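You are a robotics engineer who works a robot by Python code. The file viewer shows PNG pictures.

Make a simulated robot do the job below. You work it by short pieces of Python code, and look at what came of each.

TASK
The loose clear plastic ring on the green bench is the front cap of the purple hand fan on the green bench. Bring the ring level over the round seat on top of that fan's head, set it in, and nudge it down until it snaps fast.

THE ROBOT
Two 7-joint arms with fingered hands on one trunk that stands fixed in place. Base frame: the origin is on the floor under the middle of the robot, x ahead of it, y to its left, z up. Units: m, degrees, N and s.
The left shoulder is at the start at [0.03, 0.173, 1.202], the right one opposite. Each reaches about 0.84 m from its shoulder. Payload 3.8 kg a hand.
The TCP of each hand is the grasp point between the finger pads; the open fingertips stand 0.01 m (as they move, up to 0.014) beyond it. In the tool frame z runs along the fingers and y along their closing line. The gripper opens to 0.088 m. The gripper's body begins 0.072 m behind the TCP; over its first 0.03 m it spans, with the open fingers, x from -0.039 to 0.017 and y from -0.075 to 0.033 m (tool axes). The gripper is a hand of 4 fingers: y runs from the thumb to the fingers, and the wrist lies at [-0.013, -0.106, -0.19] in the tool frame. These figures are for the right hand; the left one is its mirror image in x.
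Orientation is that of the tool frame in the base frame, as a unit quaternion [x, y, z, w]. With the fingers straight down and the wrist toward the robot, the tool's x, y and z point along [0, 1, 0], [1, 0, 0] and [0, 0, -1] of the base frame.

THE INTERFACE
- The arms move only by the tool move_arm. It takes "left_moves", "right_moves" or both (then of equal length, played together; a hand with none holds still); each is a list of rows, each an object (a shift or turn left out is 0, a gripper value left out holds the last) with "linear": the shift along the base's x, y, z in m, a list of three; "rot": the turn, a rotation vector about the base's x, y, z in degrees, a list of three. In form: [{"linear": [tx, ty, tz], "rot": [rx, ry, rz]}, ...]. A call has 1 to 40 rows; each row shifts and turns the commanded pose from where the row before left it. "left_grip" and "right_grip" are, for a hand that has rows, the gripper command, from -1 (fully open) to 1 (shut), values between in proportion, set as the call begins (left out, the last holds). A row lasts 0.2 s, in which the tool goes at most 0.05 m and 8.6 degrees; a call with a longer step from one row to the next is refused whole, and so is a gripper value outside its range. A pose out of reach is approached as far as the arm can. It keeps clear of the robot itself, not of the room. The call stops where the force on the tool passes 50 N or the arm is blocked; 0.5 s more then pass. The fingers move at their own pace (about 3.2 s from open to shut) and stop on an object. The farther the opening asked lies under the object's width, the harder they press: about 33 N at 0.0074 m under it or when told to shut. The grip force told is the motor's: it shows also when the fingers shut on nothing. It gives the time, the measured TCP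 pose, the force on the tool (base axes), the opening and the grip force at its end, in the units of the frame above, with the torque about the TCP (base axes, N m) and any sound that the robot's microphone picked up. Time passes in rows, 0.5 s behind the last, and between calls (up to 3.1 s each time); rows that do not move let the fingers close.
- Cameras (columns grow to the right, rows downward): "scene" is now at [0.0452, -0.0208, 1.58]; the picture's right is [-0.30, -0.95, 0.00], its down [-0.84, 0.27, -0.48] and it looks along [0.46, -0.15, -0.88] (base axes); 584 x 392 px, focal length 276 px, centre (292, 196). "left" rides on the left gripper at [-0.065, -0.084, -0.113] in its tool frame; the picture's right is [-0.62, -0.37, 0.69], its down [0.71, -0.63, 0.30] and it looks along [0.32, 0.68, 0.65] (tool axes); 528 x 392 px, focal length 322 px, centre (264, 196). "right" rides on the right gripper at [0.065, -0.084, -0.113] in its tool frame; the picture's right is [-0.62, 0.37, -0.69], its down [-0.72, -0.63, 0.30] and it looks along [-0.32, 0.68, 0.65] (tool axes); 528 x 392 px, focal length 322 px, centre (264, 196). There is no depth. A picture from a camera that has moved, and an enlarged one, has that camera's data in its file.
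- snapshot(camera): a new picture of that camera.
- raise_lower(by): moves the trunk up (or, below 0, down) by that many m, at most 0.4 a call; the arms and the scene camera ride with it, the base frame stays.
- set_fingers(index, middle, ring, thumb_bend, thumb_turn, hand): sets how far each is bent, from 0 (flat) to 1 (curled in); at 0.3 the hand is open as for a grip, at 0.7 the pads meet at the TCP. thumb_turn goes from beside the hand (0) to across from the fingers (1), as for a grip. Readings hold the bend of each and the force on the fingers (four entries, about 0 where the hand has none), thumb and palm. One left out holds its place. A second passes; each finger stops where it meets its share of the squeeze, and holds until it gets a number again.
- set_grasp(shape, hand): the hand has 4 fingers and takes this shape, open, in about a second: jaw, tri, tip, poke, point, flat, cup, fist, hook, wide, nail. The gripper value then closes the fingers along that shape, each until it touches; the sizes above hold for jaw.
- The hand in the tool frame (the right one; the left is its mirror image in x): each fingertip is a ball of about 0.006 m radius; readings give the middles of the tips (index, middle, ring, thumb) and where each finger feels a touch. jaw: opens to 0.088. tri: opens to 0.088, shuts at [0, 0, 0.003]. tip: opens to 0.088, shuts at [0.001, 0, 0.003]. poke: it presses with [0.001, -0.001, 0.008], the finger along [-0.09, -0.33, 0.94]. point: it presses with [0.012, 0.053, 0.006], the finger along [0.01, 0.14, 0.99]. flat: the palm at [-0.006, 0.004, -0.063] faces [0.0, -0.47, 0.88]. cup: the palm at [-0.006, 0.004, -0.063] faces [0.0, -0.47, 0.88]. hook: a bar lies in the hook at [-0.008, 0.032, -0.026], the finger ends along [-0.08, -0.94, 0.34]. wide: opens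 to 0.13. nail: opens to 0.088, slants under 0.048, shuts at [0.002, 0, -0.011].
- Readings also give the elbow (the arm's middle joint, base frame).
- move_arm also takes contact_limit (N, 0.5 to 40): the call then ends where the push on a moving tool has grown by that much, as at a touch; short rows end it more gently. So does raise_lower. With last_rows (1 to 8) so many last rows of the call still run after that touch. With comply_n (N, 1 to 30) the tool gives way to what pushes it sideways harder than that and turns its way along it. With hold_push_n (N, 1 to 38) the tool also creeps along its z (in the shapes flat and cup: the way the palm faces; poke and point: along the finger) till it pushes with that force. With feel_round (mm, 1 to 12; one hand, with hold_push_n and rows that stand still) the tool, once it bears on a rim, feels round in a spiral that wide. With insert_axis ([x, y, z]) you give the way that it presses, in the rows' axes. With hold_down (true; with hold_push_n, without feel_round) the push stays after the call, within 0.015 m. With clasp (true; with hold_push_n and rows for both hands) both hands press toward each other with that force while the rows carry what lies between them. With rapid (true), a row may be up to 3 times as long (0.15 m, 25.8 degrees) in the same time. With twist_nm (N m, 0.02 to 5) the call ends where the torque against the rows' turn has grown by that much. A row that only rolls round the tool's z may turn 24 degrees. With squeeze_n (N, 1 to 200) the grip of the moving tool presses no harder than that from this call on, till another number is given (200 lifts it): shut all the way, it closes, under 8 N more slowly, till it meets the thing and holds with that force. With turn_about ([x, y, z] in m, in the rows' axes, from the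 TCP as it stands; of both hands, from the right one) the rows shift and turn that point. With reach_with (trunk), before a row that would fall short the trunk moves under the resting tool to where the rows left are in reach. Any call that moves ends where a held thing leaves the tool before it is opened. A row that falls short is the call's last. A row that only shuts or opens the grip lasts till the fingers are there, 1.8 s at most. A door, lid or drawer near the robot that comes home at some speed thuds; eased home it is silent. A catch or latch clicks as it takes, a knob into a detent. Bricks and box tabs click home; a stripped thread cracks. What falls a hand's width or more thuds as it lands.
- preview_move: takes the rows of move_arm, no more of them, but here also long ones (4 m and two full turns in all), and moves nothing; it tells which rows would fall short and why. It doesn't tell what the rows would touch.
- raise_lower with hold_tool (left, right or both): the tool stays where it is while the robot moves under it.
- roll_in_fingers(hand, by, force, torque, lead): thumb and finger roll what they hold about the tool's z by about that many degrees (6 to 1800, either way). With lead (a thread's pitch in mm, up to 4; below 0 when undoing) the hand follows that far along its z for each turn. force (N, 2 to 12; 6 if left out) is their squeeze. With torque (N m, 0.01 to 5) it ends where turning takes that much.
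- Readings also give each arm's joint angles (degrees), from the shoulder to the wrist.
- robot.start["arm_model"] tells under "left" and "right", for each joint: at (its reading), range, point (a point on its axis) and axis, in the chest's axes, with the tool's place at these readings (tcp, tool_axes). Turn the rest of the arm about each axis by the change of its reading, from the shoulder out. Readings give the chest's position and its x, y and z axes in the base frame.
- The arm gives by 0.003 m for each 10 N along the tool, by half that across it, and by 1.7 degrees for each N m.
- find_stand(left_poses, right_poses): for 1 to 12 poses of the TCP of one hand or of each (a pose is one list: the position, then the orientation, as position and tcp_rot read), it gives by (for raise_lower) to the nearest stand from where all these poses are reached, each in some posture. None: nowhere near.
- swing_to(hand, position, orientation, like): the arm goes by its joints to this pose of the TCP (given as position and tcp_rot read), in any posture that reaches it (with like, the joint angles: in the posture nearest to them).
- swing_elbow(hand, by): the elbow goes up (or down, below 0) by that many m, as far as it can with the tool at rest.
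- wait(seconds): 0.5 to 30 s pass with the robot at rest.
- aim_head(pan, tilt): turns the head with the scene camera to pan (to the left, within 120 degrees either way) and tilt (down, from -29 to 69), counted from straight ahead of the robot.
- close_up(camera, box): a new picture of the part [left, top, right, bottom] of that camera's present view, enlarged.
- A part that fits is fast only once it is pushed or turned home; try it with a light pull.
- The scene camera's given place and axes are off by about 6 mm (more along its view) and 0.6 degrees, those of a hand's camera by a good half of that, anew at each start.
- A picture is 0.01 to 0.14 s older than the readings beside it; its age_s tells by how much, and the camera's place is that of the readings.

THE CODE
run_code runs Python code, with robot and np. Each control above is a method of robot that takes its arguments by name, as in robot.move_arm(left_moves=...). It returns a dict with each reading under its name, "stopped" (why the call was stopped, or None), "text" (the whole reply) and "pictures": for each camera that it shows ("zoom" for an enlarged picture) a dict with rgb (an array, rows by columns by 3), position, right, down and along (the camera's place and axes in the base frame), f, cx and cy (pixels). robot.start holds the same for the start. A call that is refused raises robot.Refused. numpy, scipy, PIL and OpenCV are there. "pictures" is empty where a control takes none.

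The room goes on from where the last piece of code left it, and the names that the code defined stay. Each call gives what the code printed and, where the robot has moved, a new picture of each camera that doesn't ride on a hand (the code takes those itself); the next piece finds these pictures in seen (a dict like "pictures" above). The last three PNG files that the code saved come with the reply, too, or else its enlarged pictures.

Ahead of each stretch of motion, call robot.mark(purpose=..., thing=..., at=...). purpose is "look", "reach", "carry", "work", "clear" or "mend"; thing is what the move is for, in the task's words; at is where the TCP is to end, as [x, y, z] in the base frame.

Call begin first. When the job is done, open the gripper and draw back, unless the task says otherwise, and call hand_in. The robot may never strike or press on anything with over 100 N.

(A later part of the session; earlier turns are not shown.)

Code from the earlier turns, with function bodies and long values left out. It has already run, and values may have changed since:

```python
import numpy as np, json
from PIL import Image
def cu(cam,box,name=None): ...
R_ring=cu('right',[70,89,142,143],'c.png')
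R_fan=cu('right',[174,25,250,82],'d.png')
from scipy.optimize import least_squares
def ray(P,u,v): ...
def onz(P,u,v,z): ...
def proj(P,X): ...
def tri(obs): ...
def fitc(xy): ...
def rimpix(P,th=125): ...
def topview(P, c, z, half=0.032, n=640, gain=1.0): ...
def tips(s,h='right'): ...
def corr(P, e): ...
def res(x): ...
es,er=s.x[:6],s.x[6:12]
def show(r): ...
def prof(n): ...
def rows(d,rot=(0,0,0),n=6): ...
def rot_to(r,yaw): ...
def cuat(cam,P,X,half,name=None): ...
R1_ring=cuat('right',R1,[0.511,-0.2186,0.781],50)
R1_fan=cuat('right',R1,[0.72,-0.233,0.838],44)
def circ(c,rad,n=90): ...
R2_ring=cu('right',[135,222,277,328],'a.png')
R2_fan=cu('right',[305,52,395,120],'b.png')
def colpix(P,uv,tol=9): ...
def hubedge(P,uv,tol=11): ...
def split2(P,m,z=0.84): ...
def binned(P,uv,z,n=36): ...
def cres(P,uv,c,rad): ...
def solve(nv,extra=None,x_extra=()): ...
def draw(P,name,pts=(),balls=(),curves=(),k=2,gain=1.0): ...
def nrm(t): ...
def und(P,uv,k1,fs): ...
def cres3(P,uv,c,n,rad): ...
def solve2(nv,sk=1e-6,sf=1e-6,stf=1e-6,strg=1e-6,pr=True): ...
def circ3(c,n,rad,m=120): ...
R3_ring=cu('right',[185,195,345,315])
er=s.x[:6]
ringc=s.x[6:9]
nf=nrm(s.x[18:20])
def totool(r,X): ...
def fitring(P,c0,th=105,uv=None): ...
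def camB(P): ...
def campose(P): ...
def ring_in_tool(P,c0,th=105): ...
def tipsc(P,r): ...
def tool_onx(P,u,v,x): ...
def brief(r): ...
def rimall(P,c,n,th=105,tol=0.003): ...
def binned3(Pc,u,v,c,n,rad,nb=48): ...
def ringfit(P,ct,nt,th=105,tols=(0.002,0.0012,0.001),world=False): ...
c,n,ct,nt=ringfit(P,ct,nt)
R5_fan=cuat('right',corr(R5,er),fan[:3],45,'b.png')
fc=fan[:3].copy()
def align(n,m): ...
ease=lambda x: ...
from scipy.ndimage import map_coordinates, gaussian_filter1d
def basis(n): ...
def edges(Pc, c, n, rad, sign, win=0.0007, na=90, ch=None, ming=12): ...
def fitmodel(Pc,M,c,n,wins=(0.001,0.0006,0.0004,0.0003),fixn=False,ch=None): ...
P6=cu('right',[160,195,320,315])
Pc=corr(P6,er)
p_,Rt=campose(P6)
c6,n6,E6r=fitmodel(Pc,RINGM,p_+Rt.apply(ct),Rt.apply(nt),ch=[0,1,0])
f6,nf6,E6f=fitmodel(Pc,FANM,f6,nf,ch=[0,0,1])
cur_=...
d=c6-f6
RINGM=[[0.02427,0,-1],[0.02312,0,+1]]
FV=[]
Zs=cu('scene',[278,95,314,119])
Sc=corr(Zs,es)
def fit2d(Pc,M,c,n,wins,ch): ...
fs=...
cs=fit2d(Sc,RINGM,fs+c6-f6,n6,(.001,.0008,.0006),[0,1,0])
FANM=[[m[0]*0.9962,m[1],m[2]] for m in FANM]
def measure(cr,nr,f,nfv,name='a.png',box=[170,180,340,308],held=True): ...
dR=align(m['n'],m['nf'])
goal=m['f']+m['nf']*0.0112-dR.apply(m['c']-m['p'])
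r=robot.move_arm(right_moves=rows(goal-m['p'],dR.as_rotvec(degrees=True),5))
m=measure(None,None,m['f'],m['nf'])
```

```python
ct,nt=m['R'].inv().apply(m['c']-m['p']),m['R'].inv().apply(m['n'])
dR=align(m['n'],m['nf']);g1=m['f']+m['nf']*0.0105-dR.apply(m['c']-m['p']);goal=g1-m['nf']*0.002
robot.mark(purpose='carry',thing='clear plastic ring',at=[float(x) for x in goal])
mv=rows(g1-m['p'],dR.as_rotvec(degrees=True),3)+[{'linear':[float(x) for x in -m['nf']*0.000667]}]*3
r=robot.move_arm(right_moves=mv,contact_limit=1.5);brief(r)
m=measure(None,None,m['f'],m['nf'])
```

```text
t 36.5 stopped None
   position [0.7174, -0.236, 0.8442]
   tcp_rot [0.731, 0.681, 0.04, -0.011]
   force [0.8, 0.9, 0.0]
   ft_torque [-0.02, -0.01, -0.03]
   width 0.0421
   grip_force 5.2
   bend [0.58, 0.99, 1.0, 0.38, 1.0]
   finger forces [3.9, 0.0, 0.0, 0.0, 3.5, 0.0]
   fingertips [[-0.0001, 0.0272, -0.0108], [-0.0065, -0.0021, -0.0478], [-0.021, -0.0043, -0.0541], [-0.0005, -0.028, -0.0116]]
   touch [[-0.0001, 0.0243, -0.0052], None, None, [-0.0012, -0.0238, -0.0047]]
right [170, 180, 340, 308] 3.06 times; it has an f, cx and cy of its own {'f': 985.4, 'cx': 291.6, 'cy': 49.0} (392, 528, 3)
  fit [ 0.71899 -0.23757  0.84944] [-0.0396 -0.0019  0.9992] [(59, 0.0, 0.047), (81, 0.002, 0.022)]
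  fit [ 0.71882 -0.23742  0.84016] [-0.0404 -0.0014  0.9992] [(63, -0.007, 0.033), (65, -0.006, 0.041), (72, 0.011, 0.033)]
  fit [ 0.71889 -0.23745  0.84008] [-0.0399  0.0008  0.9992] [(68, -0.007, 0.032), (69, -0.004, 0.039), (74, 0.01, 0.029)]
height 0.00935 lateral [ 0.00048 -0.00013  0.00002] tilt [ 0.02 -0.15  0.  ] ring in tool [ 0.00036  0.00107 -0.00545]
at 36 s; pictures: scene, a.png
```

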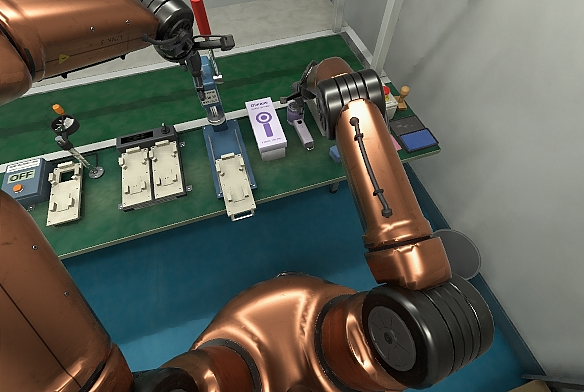

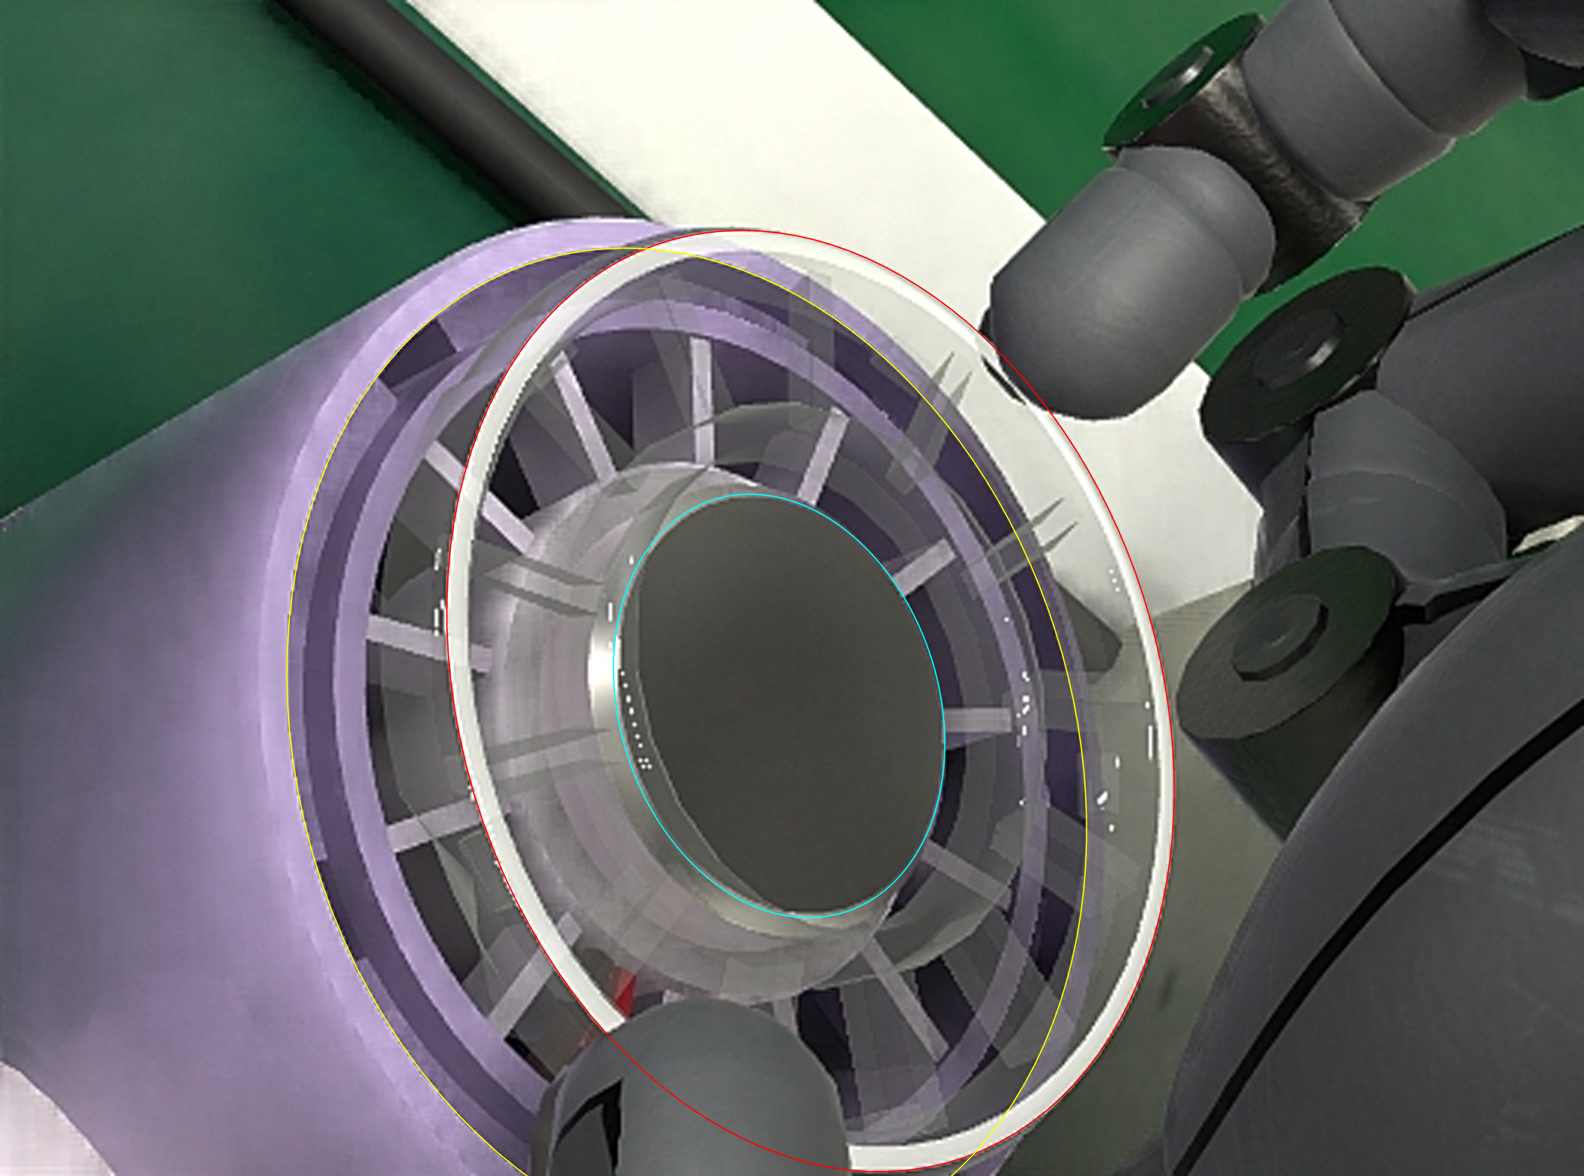

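```python
ax=-m['nf'];goal=m['p']+ax*0.0065
robot.mark(purpose='carry',thing='clear plastic ring',at=[float(x) for x in goal])
mv=[{'linear':[float(x) for x in ax*0.0008+np.array([-0.00018,0.00005,0])]}]*2+[{'linear':[float(x) for x in ax*0.0007]}]*12
r=robot.move_arm(right_moves=mv,contact_limit=2.5);brief(r)
m=measure(None,None,m['f'],m['nf'])
Z=cu('right',[170,180,340,308],'b.png')
```

```text
t 38.4 stopped stopped in row 7 (right hand): the force on the tool changed by as much as was asked; the commanded pose now lies on the row's line, as far along as the tool got
   position [0.7176, -0.2361, 0.8411]
   tcp_rot [0.731, 0.682, 0.04, -0.009]
   force [-0.1, 0.2, 1.9]
   ft_torque [0.0, 0.01, 0.01]
   width 0.0422
   grip_force 5.3
   bend [0.58, 0.99, 1.0, 0.38, 1.0]
   finger forces [4.5, 0.0, 0.0, 0.1, 4.4, 0.0]
   fingertips [[-0.0001, 0.0272, -0.0108], [-0.0065, -0.0021, -0.0478], [-0.021, -0.0043, -0.0541], [-0.0005, -0.028, -0.0116]]
   touch [[0.0005, 0.0249, -0.0055], None, None, [-0.001, -0.0238, -0.005]]
  >> stopped in row 7 (right hand): the force on the tool changed by as much as was asked; the commanded pose now lies on the row's line, as far along as the tool got
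right [170, 180, 340, 308] 3.06 times; it has an f, cx and cy of its own {'f': 985.4, 'cx': 291.6, 'cy': 49.0} (392, 528, 3)
  fit [ 0.71975 -0.2369   0.84573] [-0.038  -0.0053  0.9993] [(60, 0.005, 0.037), (80, -0.001, 0.024)]
  fit [ 0.72035 -0.23735  0.83936] [-0.0399  0.0008  0.9992] [(63, -0.009, 0.07), (56, -0.015, 0.046), (65, 0.017, 0.052)]
  fit [ 0.72002 -0.23713  0.83979] [-0.0354 -0.0039  0.9994] [(67, -0.008, 0.042), (61, -0.006, 0.054), (66, 0.012, 0.02)]
height 0.00594 lateral [-0.00007  0.00026 -0.     ] tilt [-0.14 -0.08 -0.01] ring in tool [ 0.00035  0.00108 -0.0056 ]
right [170, 180, 340, 308] 3.06 times; it has an f, cx and cy of its own {'f': 985.4, 'cx': 291.6, 'cy': 49.0} (392, 528, 3)
at 38 s; pictures: scene, a.png, b.png
```

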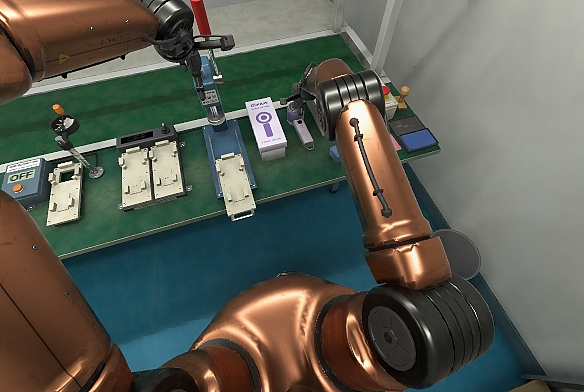

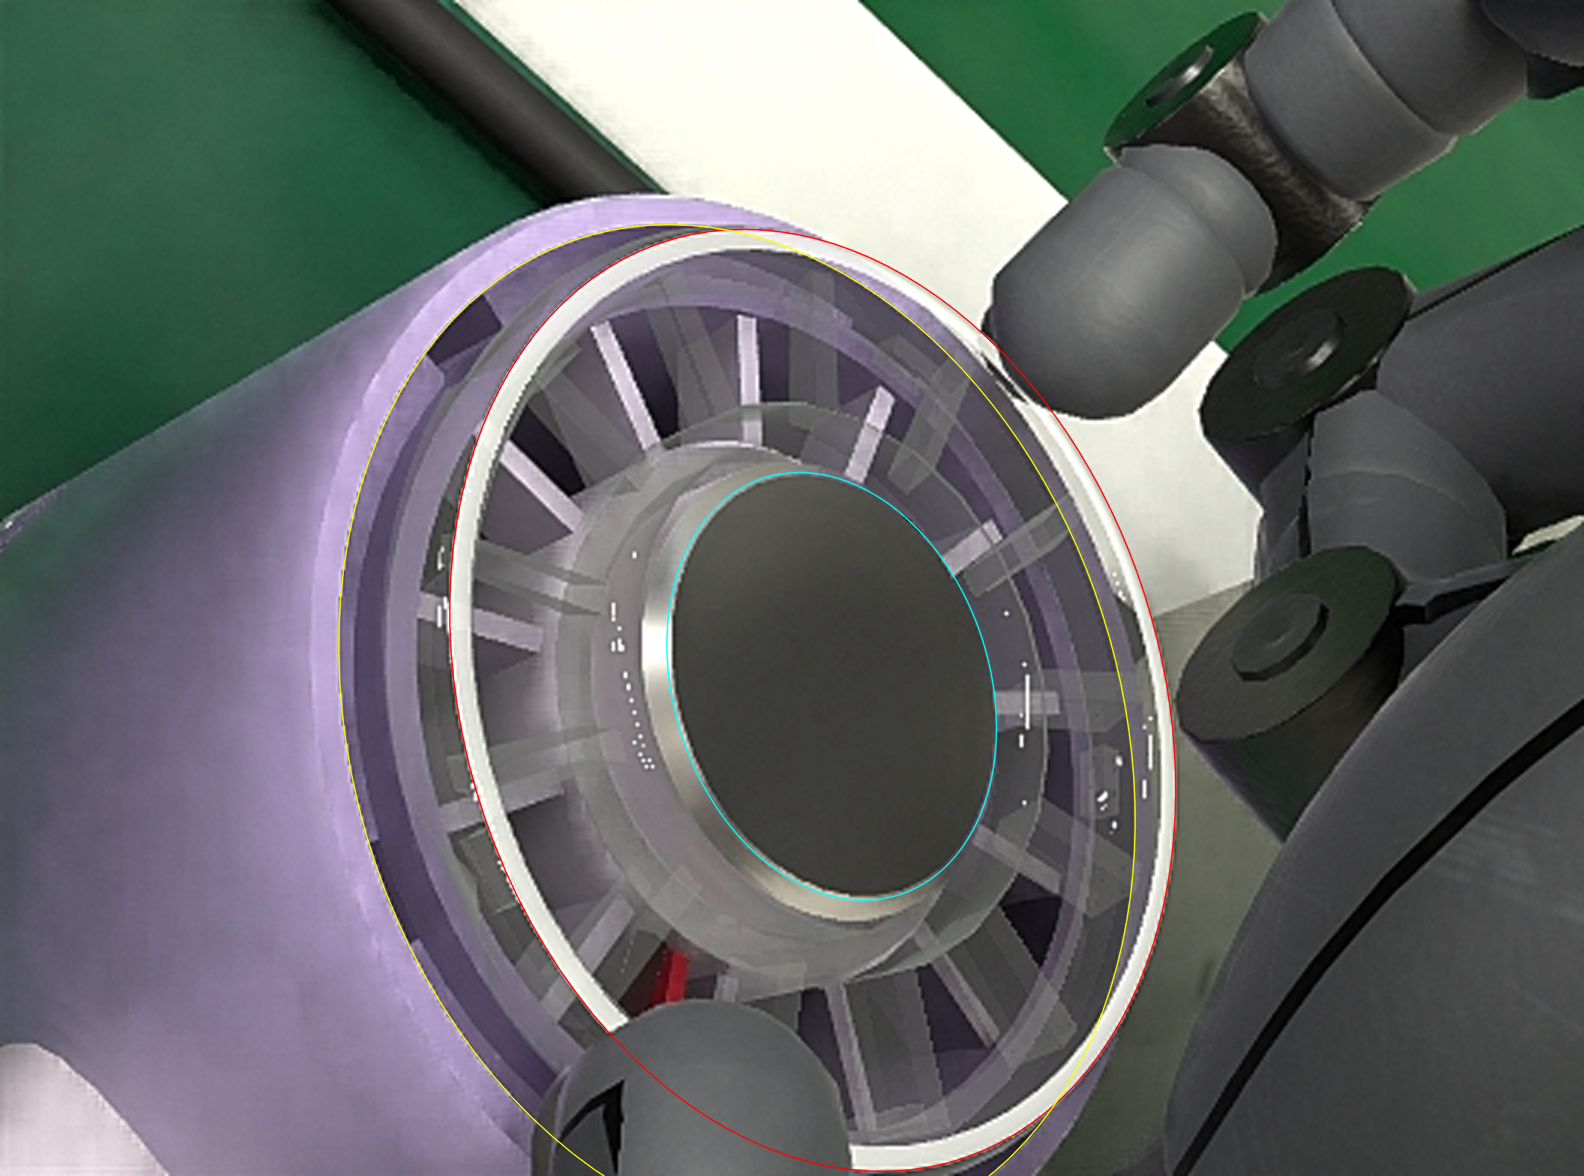

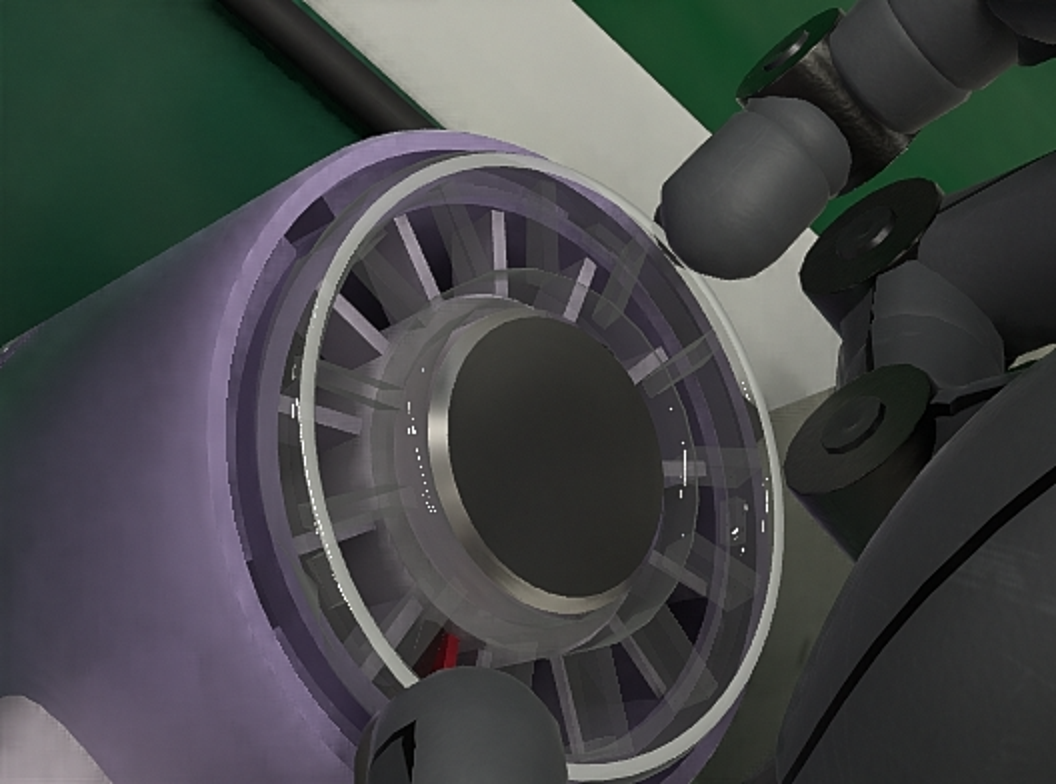

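```python
ct,nt=m['R'].inv().apply(m['c']-m['p']),m['R'].inv().apply(m['n'])
ax=-m['nf'];goal=m['p']+ax*0.003
robot.mark(purpose='work',thing='clear plastic ring',at=[float(x) for x in goal])
mv=[{'linear':[float(x) for x in ax*0.0005+np.array([0.0001,0,0])]}]*10
r=robot.move_arm(right_moves=mv,contact_limit=8);brief(r)
m=measure(None,None,m['f'],m['nf'])
```

```text
t 40.6 stopped None
   position [0.7187, -0.2368, 0.8376]
   tcp_rot [0.731, 0.682, 0.04, -0.009]
   force [-0.5, -0.1, 4.1]
   ft_torque [0.02, 0.12, 0.0]
   width 0.0424
   grip_force 4.7
   bend [0.58, 0.99, 1.0, 0.38, 1.0]
   finger forces [4.3, 0.1, 0.0, 0.1, 6.7, 0.1]
   fingertips [[-0.0001, 0.0272, -0.0108], [-0.0065, -0.0021, -0.0478], [-0.021, -0.0043, -0.0541], [-0.0005, -0.028, -0.0116]]
   touch [[-0.0001, 0.0247, -0.0053], None, None, [-0.001, -0.024, -0.006]]
    snap
  >> heard: snap
right [170, 180, 340, 308] 3.06 times; it has an f, cx and cy of its own {'f': 985.4, 'cx': 291.6, 'cy': 49.0} (392, 528, 3)
  fit [ 0.71959 -0.23621  0.84454] [-0.02   -0.      0.9998] [(63, 0.005, 0.039), (79, -0.003, 0.024)]
  fit [ 0.7198  -0.2364   0.83945] [-0.0354 -0.0039  0.9994] [(46, 0.002, 0.134), (45, 0.003, 0.114), (53, -0.003, 0.123)]
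  fit [ 0.71963 -0.23617  0.83973] [-0.0189 -0.0005  0.9998] [(61, -0.002, 0.046), (59, -0.012, 0.046), (59, 0.012, 0.058)]
height 0.00481 lateral [ 0.00006 -0.00003  0.     ] tilt [-0.06  0.03 -0.  ] ring in tool [ 0.00028  0.00128 -0.00591]
at 41 s; pictures: scene, a.png
```

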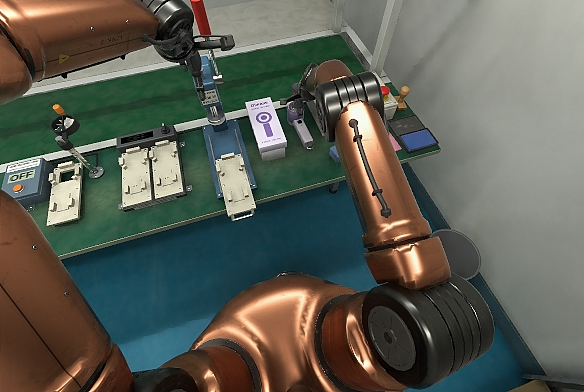

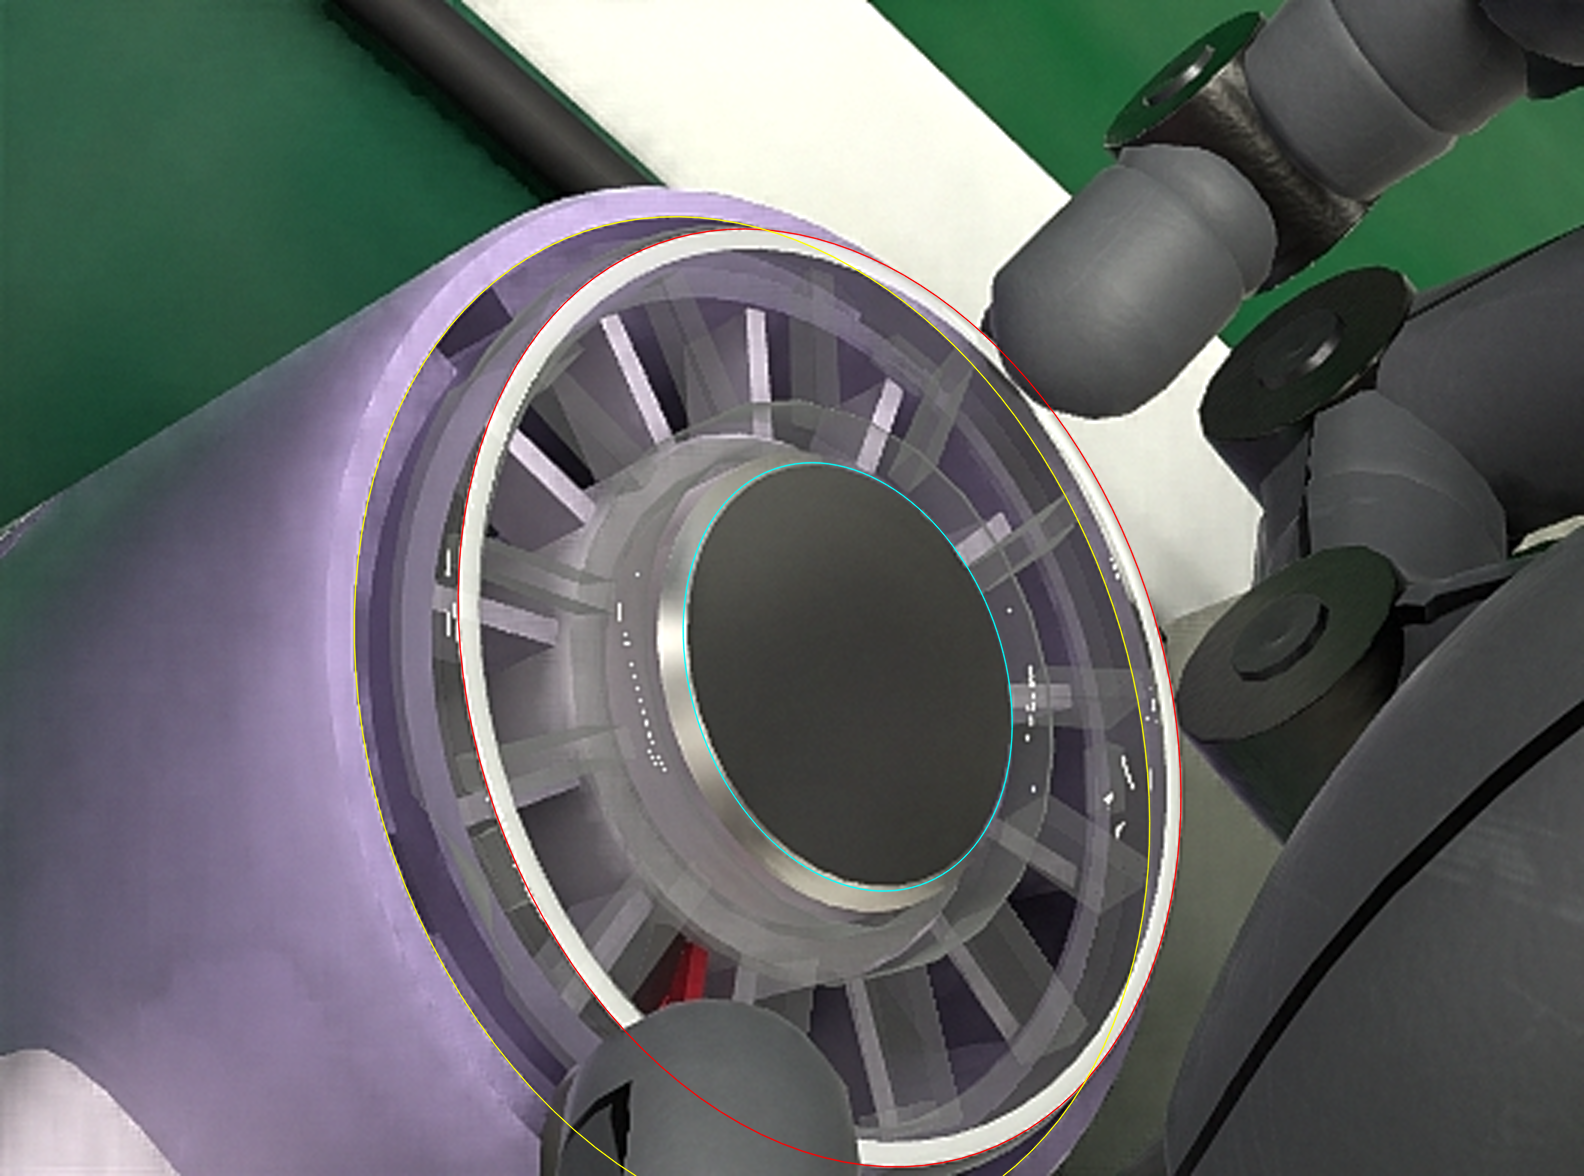

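```python
ct,nt=m['R'].inv().apply(m['c']-m['p']),m['R'].inv().apply(m['n'])
ax=-m['nf'];goal=m['p']+ax*0.001
robot.mark(purpose='work',thing='clear plastic ring',at=[float(x) for x in goal])
mv=[{'linear':[float(x) for x in ax*0.0006+np.array([0.0001,0,0])]}]*7
r=robot.move_arm(right_moves=mv,contact_limit=7);brief(r)
m=measure(None,None,m['f'],m['nf'])
```

```text
t 42.3 stopped None
   position [0.7186, -0.2363, 0.8365]
   tcp_rot [0.731, 0.681, 0.042, -0.007]
   force [-0.4, -0.7, 7.3]
   ft_torque [-0.01, 0.07, -0.03]
   width 0.0428
   grip_force 5.4
   bend [0.58, 0.99, 1.0, 0.38, 1.0]
   finger forces [6.3, 0.1, 0.1, 0.0, 6.8, 0.1]
   fingertips [[0.0001, 0.0276, -0.0112], [-0.0065, -0.0021, -0.0478], [-0.021, -0.0043, -0.0541], [-0.0005, -0.028, -0.0116]]
   touch [[-0.0002, 0.0245, -0.0057], None, None, [-0.0008, -0.024, -0.0074]]
right [170, 180, 340, 308] 3.06 times; it has an f, cx and cy of its own {'f': 985.4, 'cx': 291.6, 'cy': 49.0} (392, 528, 3)
  fit [ 0.72071 -0.23673  0.84389] [-0.0027  0.0007  1.    ] [(66, 0.004, 0.051), (79, -0.0, 0.018)]
  fit [ 0.72094 -0.23697  0.83868] [-0.0189 -0.0005  0.9998] [(42, -0.013, 0.129), (44, 0.004, 0.119), (55, 0.001, 0.127)]
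  fit [ 0.72066 -0.2367   0.83908] [-0.0013  0.0005  1.    ] [(64, -0.002, 0.041), (61, -0.012, 0.047), (59, 0.014, 0.05)]
height 0.00481 lateral [ 0.00005 -0.00003  0.     ] tilt [-0.08  0.02 -0.  ] ring in tool [ 0.00031  0.00155 -0.00662]
at 42 s; pictures: scene, a.png
```

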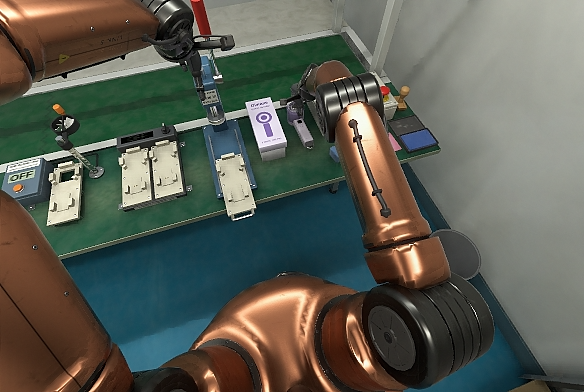

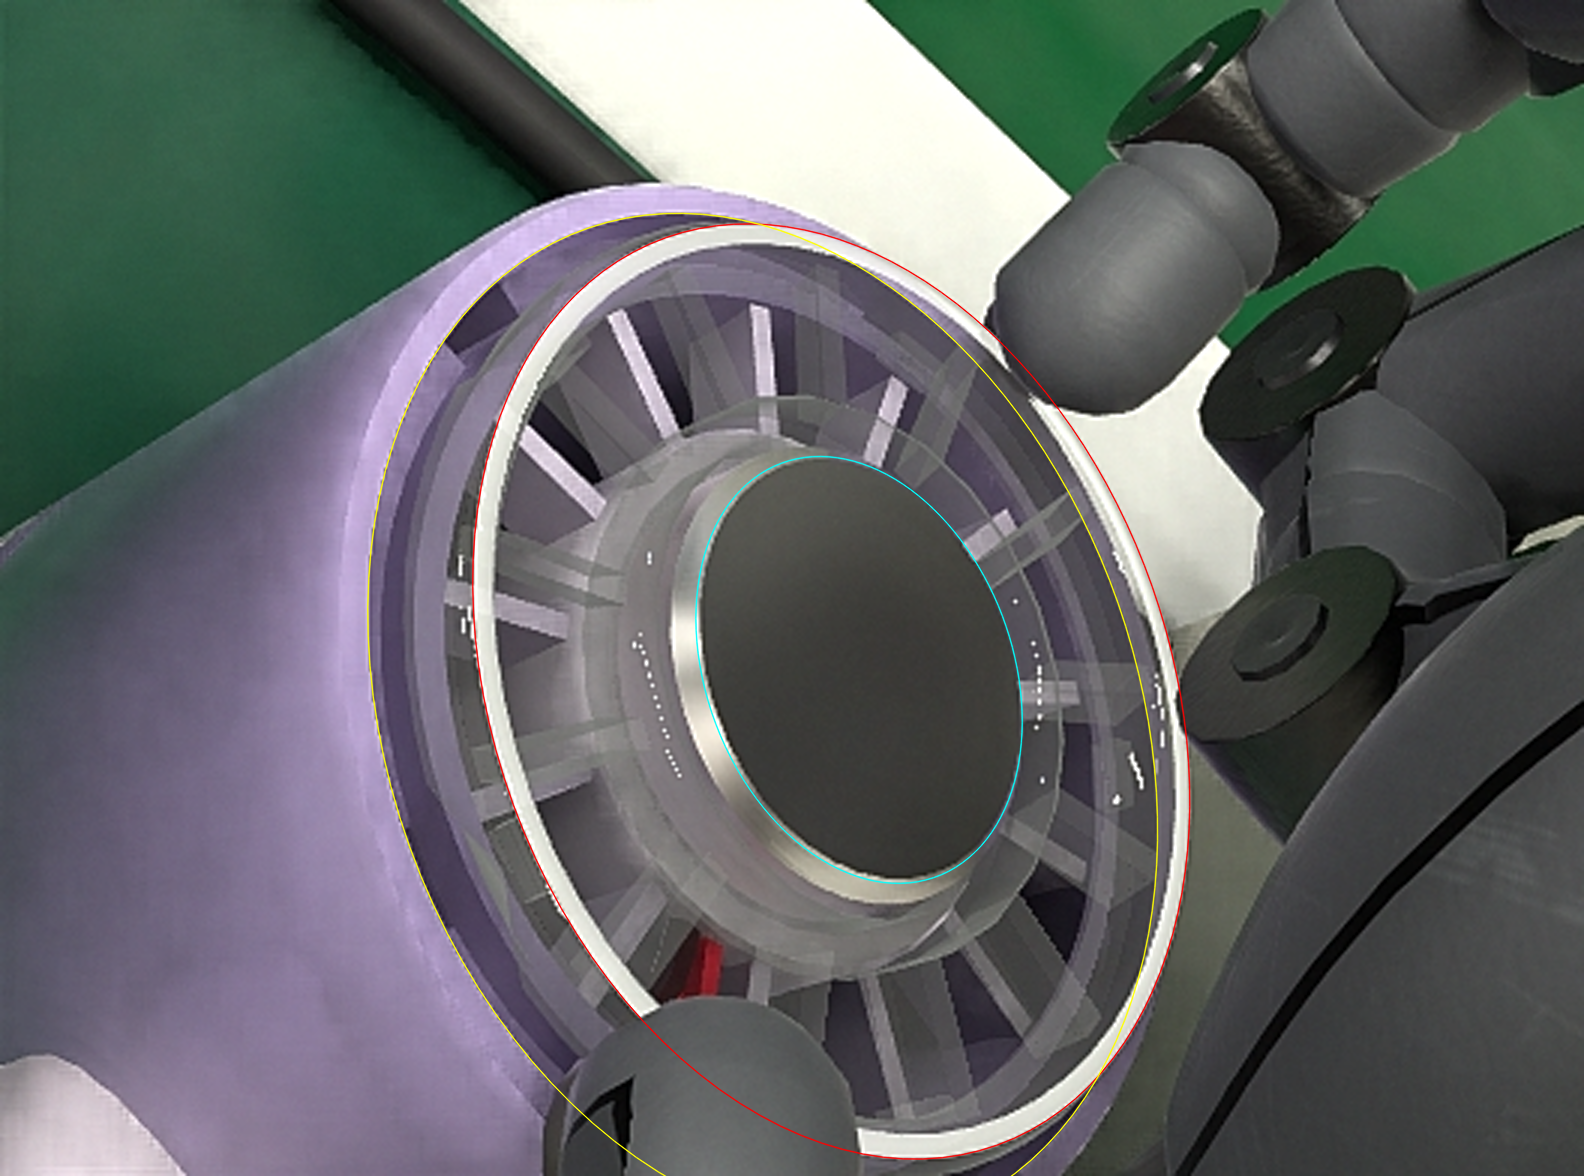

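```python
ct,nt=m['R'].inv().apply(m['c']-m['p']),m['R'].inv().apply(m['n'])
d=np.array([-0.002,0,0.0092]);goal=m['p']+np.array([-0.002,0,0.004])
robot.mark(purpose='work',thing='clear plastic ring',at=[float(x) for x in goal])
r=robot.move_arm(right_moves=rows(d,n=6)+[{'linear':[0,0,0]}]*3);brief(r)
mprev=m
P=cu('right',[170,180,340,308],'b.png');p_,Rt=campose(P)
n0=nrm([-0.04,0]);c0=p_+Rt.apply([0.0003,0.0012,-0.006])
m=measure(c0,n0,c0-n0*0.0048,n0,held=False)
```

```text
t 44.7 stopped None
   position [0.7167, -0.2366, 0.842]
   tcp_rot [0.731, 0.681, 0.04, -0.008]
   force [-0.2, -0.1, -1.8]
   mean force [-0.3, -0.15, -0.71]
   ft_torque [0.02, 0.0, 0.03]
   width 0.0427
   grip_force 4.8
   bend [0.58, 0.99, 1.0, 0.38, 1.0]
   finger forces [4.6, 0.1, 0.0, 0.0, 3.9, 0.1]
   fingertips [[0.0001, 0.0276, -0.0112], [-0.0065, -0.0021, -0.0478], [-0.021, -0.0043, -0.0541], [0.0008, -0.0273, -0.0115]]
   touch [[-0.0002, 0.0251, -0.0046], None, None, [-0.0019, -0.0231, -0.0042]]
right [170, 180, 340, 308] 3.06 times; it has an f, cx and cy of its own {'f': 985.4, 'cx': 291.6, 'cy': 49.0} (392, 528, 3)
right [170, 180, 340, 308] 3.06 times; it has an f, cx and cy of its own {'f': 985.4, 'cx': 291.6, 'cy': 49.0} (392, 528, 3)
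  fit [ 0.71778 -0.23595  0.84556] [-0.0433  0.0007  0.9991] [(65, 0.001, 0.037), (79, 0.0, 0.037)]
  fit [ 0.71774 -0.23577  0.84102] [-0.04    0.      0.9992] [(53, -0.004, 0.067), (52, 0.002, 0.067), (53, -0.003, 0.065)]
  fit [ 0.71795 -0.23593  0.84071] [-0.0458  0.0001  0.999 ] [(64, -0.003, 0.049), (56, -0.013, 0.041), (59, 0.013, 0.063)]
height 0.00485 lateral [ 0.00005 -0.00001  0.     ] tilt [0.14 0.04 0.01] ring in tool [ 0.00047  0.0014  -0.00534]
at 45 s; pictures: scene, b.png, a.png
```

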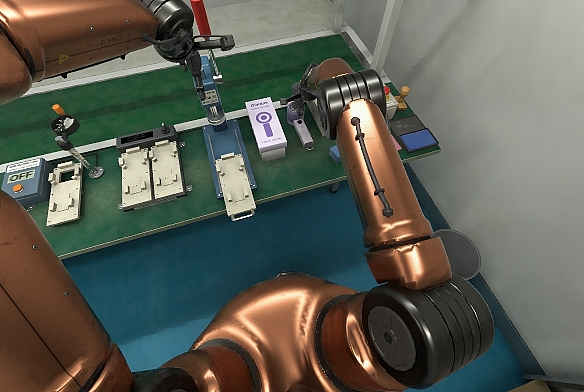

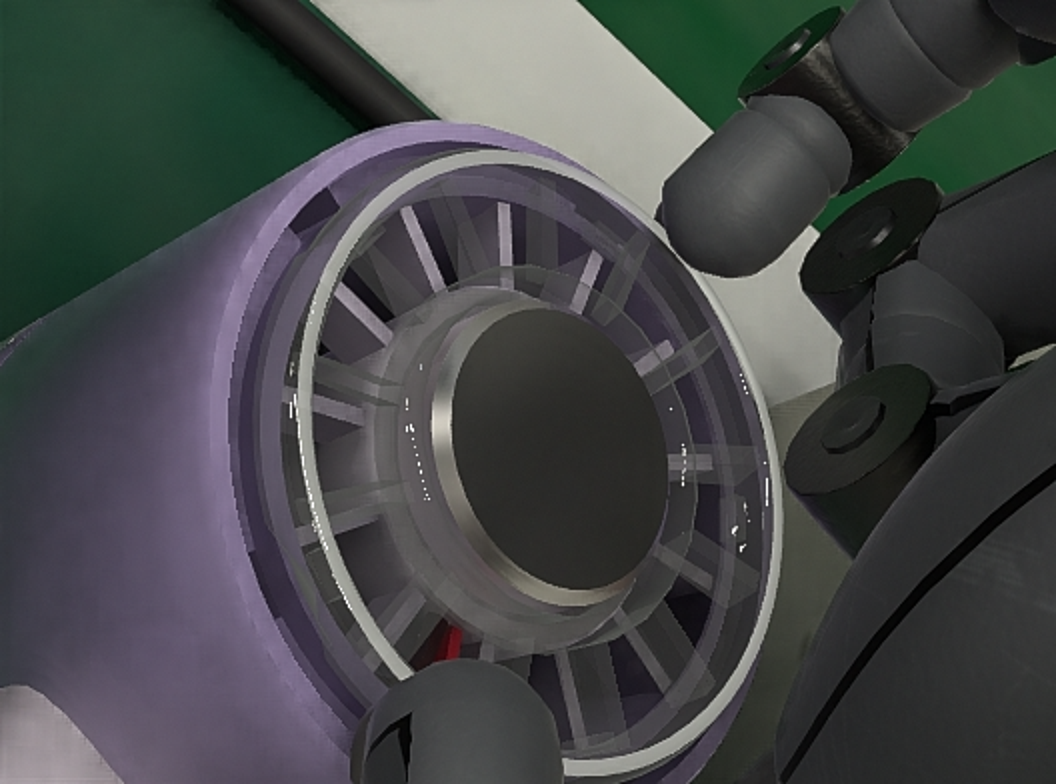

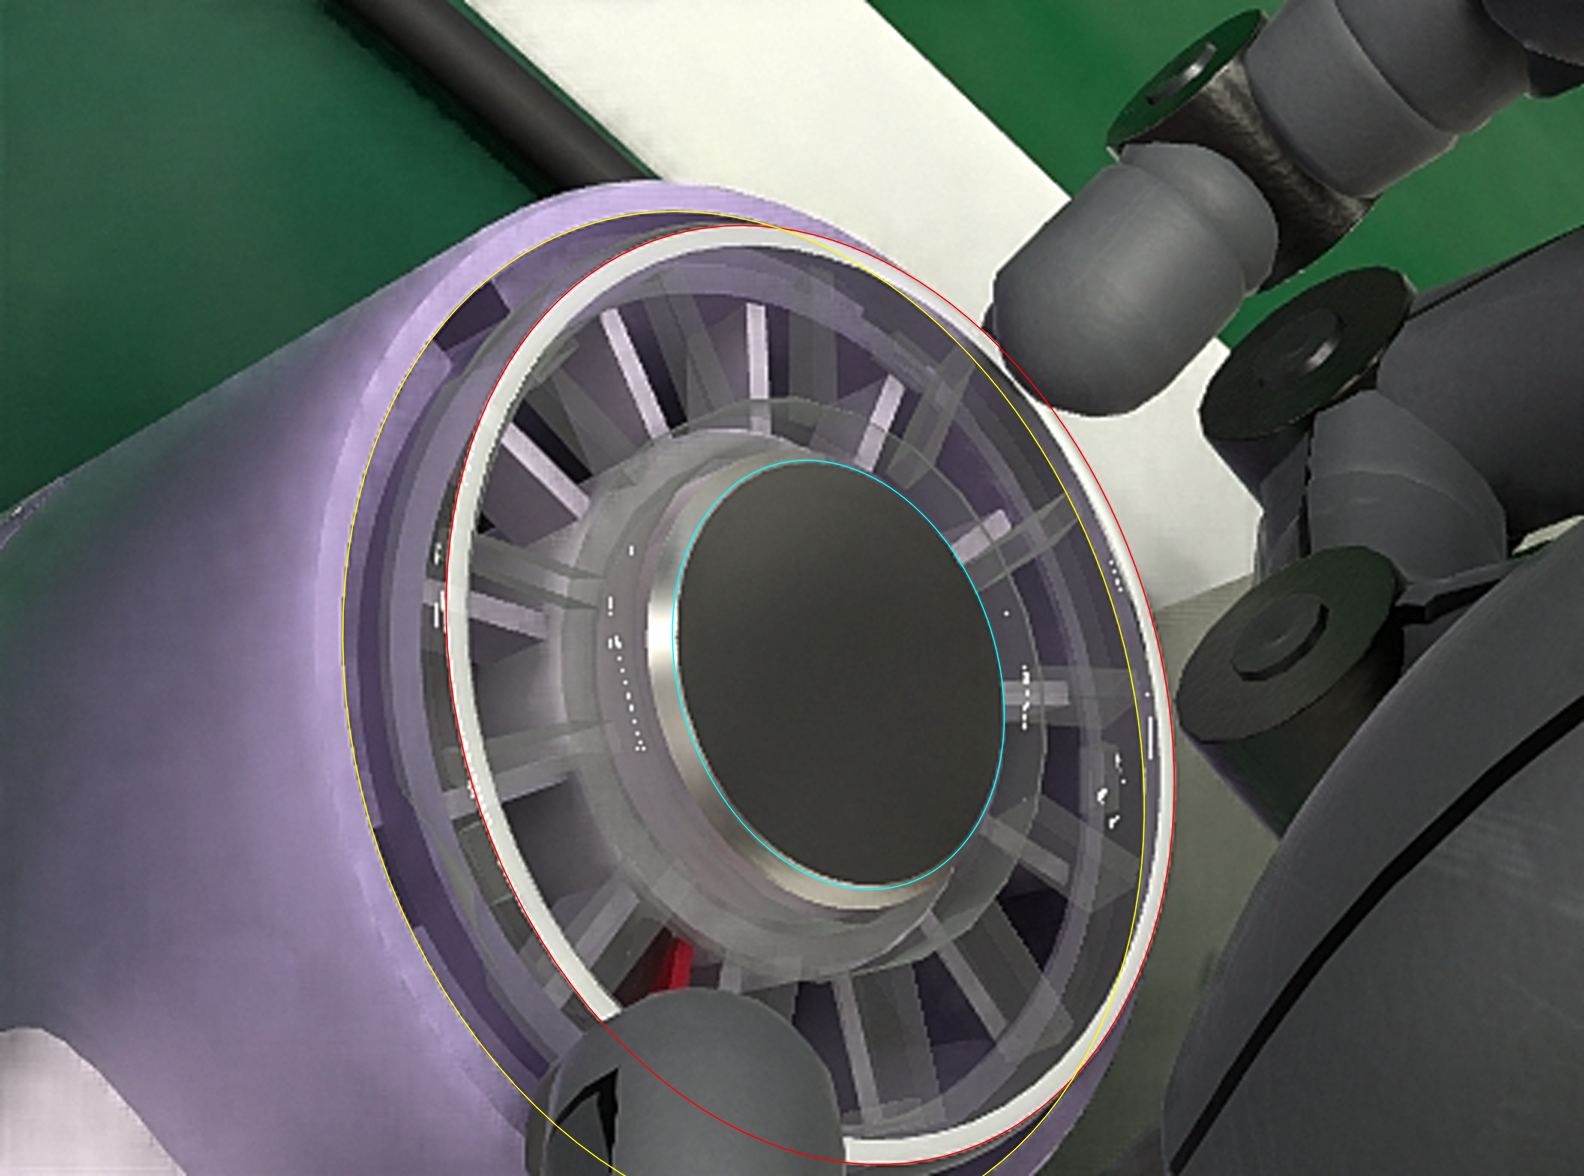

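```python
goal=m['p']+np.array([-0.10,0,0.11])
robot.mark(purpose='clear',thing='clear plastic ring',at=[float(x) for x in goal])
r=robot.move_arm(right_moves=[{'linear':[0,0,-0.0005]}]*2,right_grip=-0.15);brief(r)
if max(r['right_finger forces'])<0.6:
    N=10;t=np.linspace(0,1,N+1)
    path=np.c_[-0.10*ease((t-0.2)/0.8),0*t,0.111*np.sin(t*np.pi/2)]
    r=robot.move_arm(right_moves=[{'linear':[float(x) for x in d_]} for d_ in np.diff(path,axis=0)],right_grip=-1);brief(r)
    R9=robot.snapshot(camera='right')['pictures']['right'];Image.fromarray(R9['rgb']).save('b.png')
    u,v=proj(corr(R9,er),m['f'])
    n0=nrm([-0.04,0]);f0=np.array([0.7187,-0.2365,0.840])
    m=measure(f0+n0*0.0048,n0,f0,n0,held=False,box=[int(u-60),int(v-45),int(u+60),int(v+45)])
    Zs=cu('scene',[235,85,385,186],'c.png')
```

```text
t 46.1 stopped None
   position [0.7173, -0.2375, 0.8399]
   tcp_rot [0.731, 0.681, 0.04, -0.009]
   force [0.1, -1.0, 0.6]
   ft_torque [-0.01, 0.0, -0.01]
   width 0.0503
   grip_force 0.1
   bend [0.53, 0.93, 0.95, 0.38, 1.0]
   finger forces [0.0, 0.0, 0.1, 0.0, 0.1, 0.0]
   fingertips [[-0.0004, 0.0312, -0.0096], [-0.0068, -0.0024, -0.0399], [-0.0211, -0.0058, -0.0478], [-0.0002, -0.0324, -0.0104]]
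t 48.5 stopped None
   position [0.6162, -0.2361, 0.9512]
   tcp_rot [0.73, 0.682, 0.04, -0.009]
   force [0.4, 0.0, 0.5]
   ft_torque [-0.03, 0.04, 0.0]
   width 0.083
   grip_force 0.0
   bend [0.31, 0.93, 0.95, 0.3, 0.97]
   finger forces [0.1, 0.0, 0.0, 0.0, 0.1, 0.1]
   fingertips [[0.0005, 0.0488, 0.0021], [-0.0068, -0.0024, -0.0399], [-0.0211, -0.0058, -0.0478], [0.0, -0.0502, 0.0001]]
right [151, 155, 271, 245] 4.35 times; it has an f, cx and cy of its own {'f': 1401.4, 'cx': 494.8, 'cy': 178.6} (392, 528, 3)
  fit [ 0.71721 -0.23546  0.84549] [-0.0624  0.012   0.998 ] [(55, -0.004, 0.1), (63, -0.003, 0.071)]
  fit [ 0.71789 -0.23561  0.83944] [-0.04    0.      0.9992] [(81, -0.006, 0.044), (55, -0.009, 0.058), (71, 0.008, 0.054)]
  fit [ 0.71786 -0.23559  0.83947] [-0.0392  0.0005  0.9992] [(86, -0.004, 0.047), (64, -0.01, 0.06), (77, 0.01, 0.054)]
height 0.00604 lateral [-0.00041  0.00013 -0.00002] tilt [-1.33  0.66 -0.07] ring in tool [-0.00056  0.09625  0.10881]
scene [235, 85, 385, 186] 3.88 times; it has an f, cx and cy of its own {'f': 1071.0, 'cx': 222.1, 'cy': 430.8} (392, 584, 3)
at 49 s; pictures: scene, b.png, a.png, c.png
```

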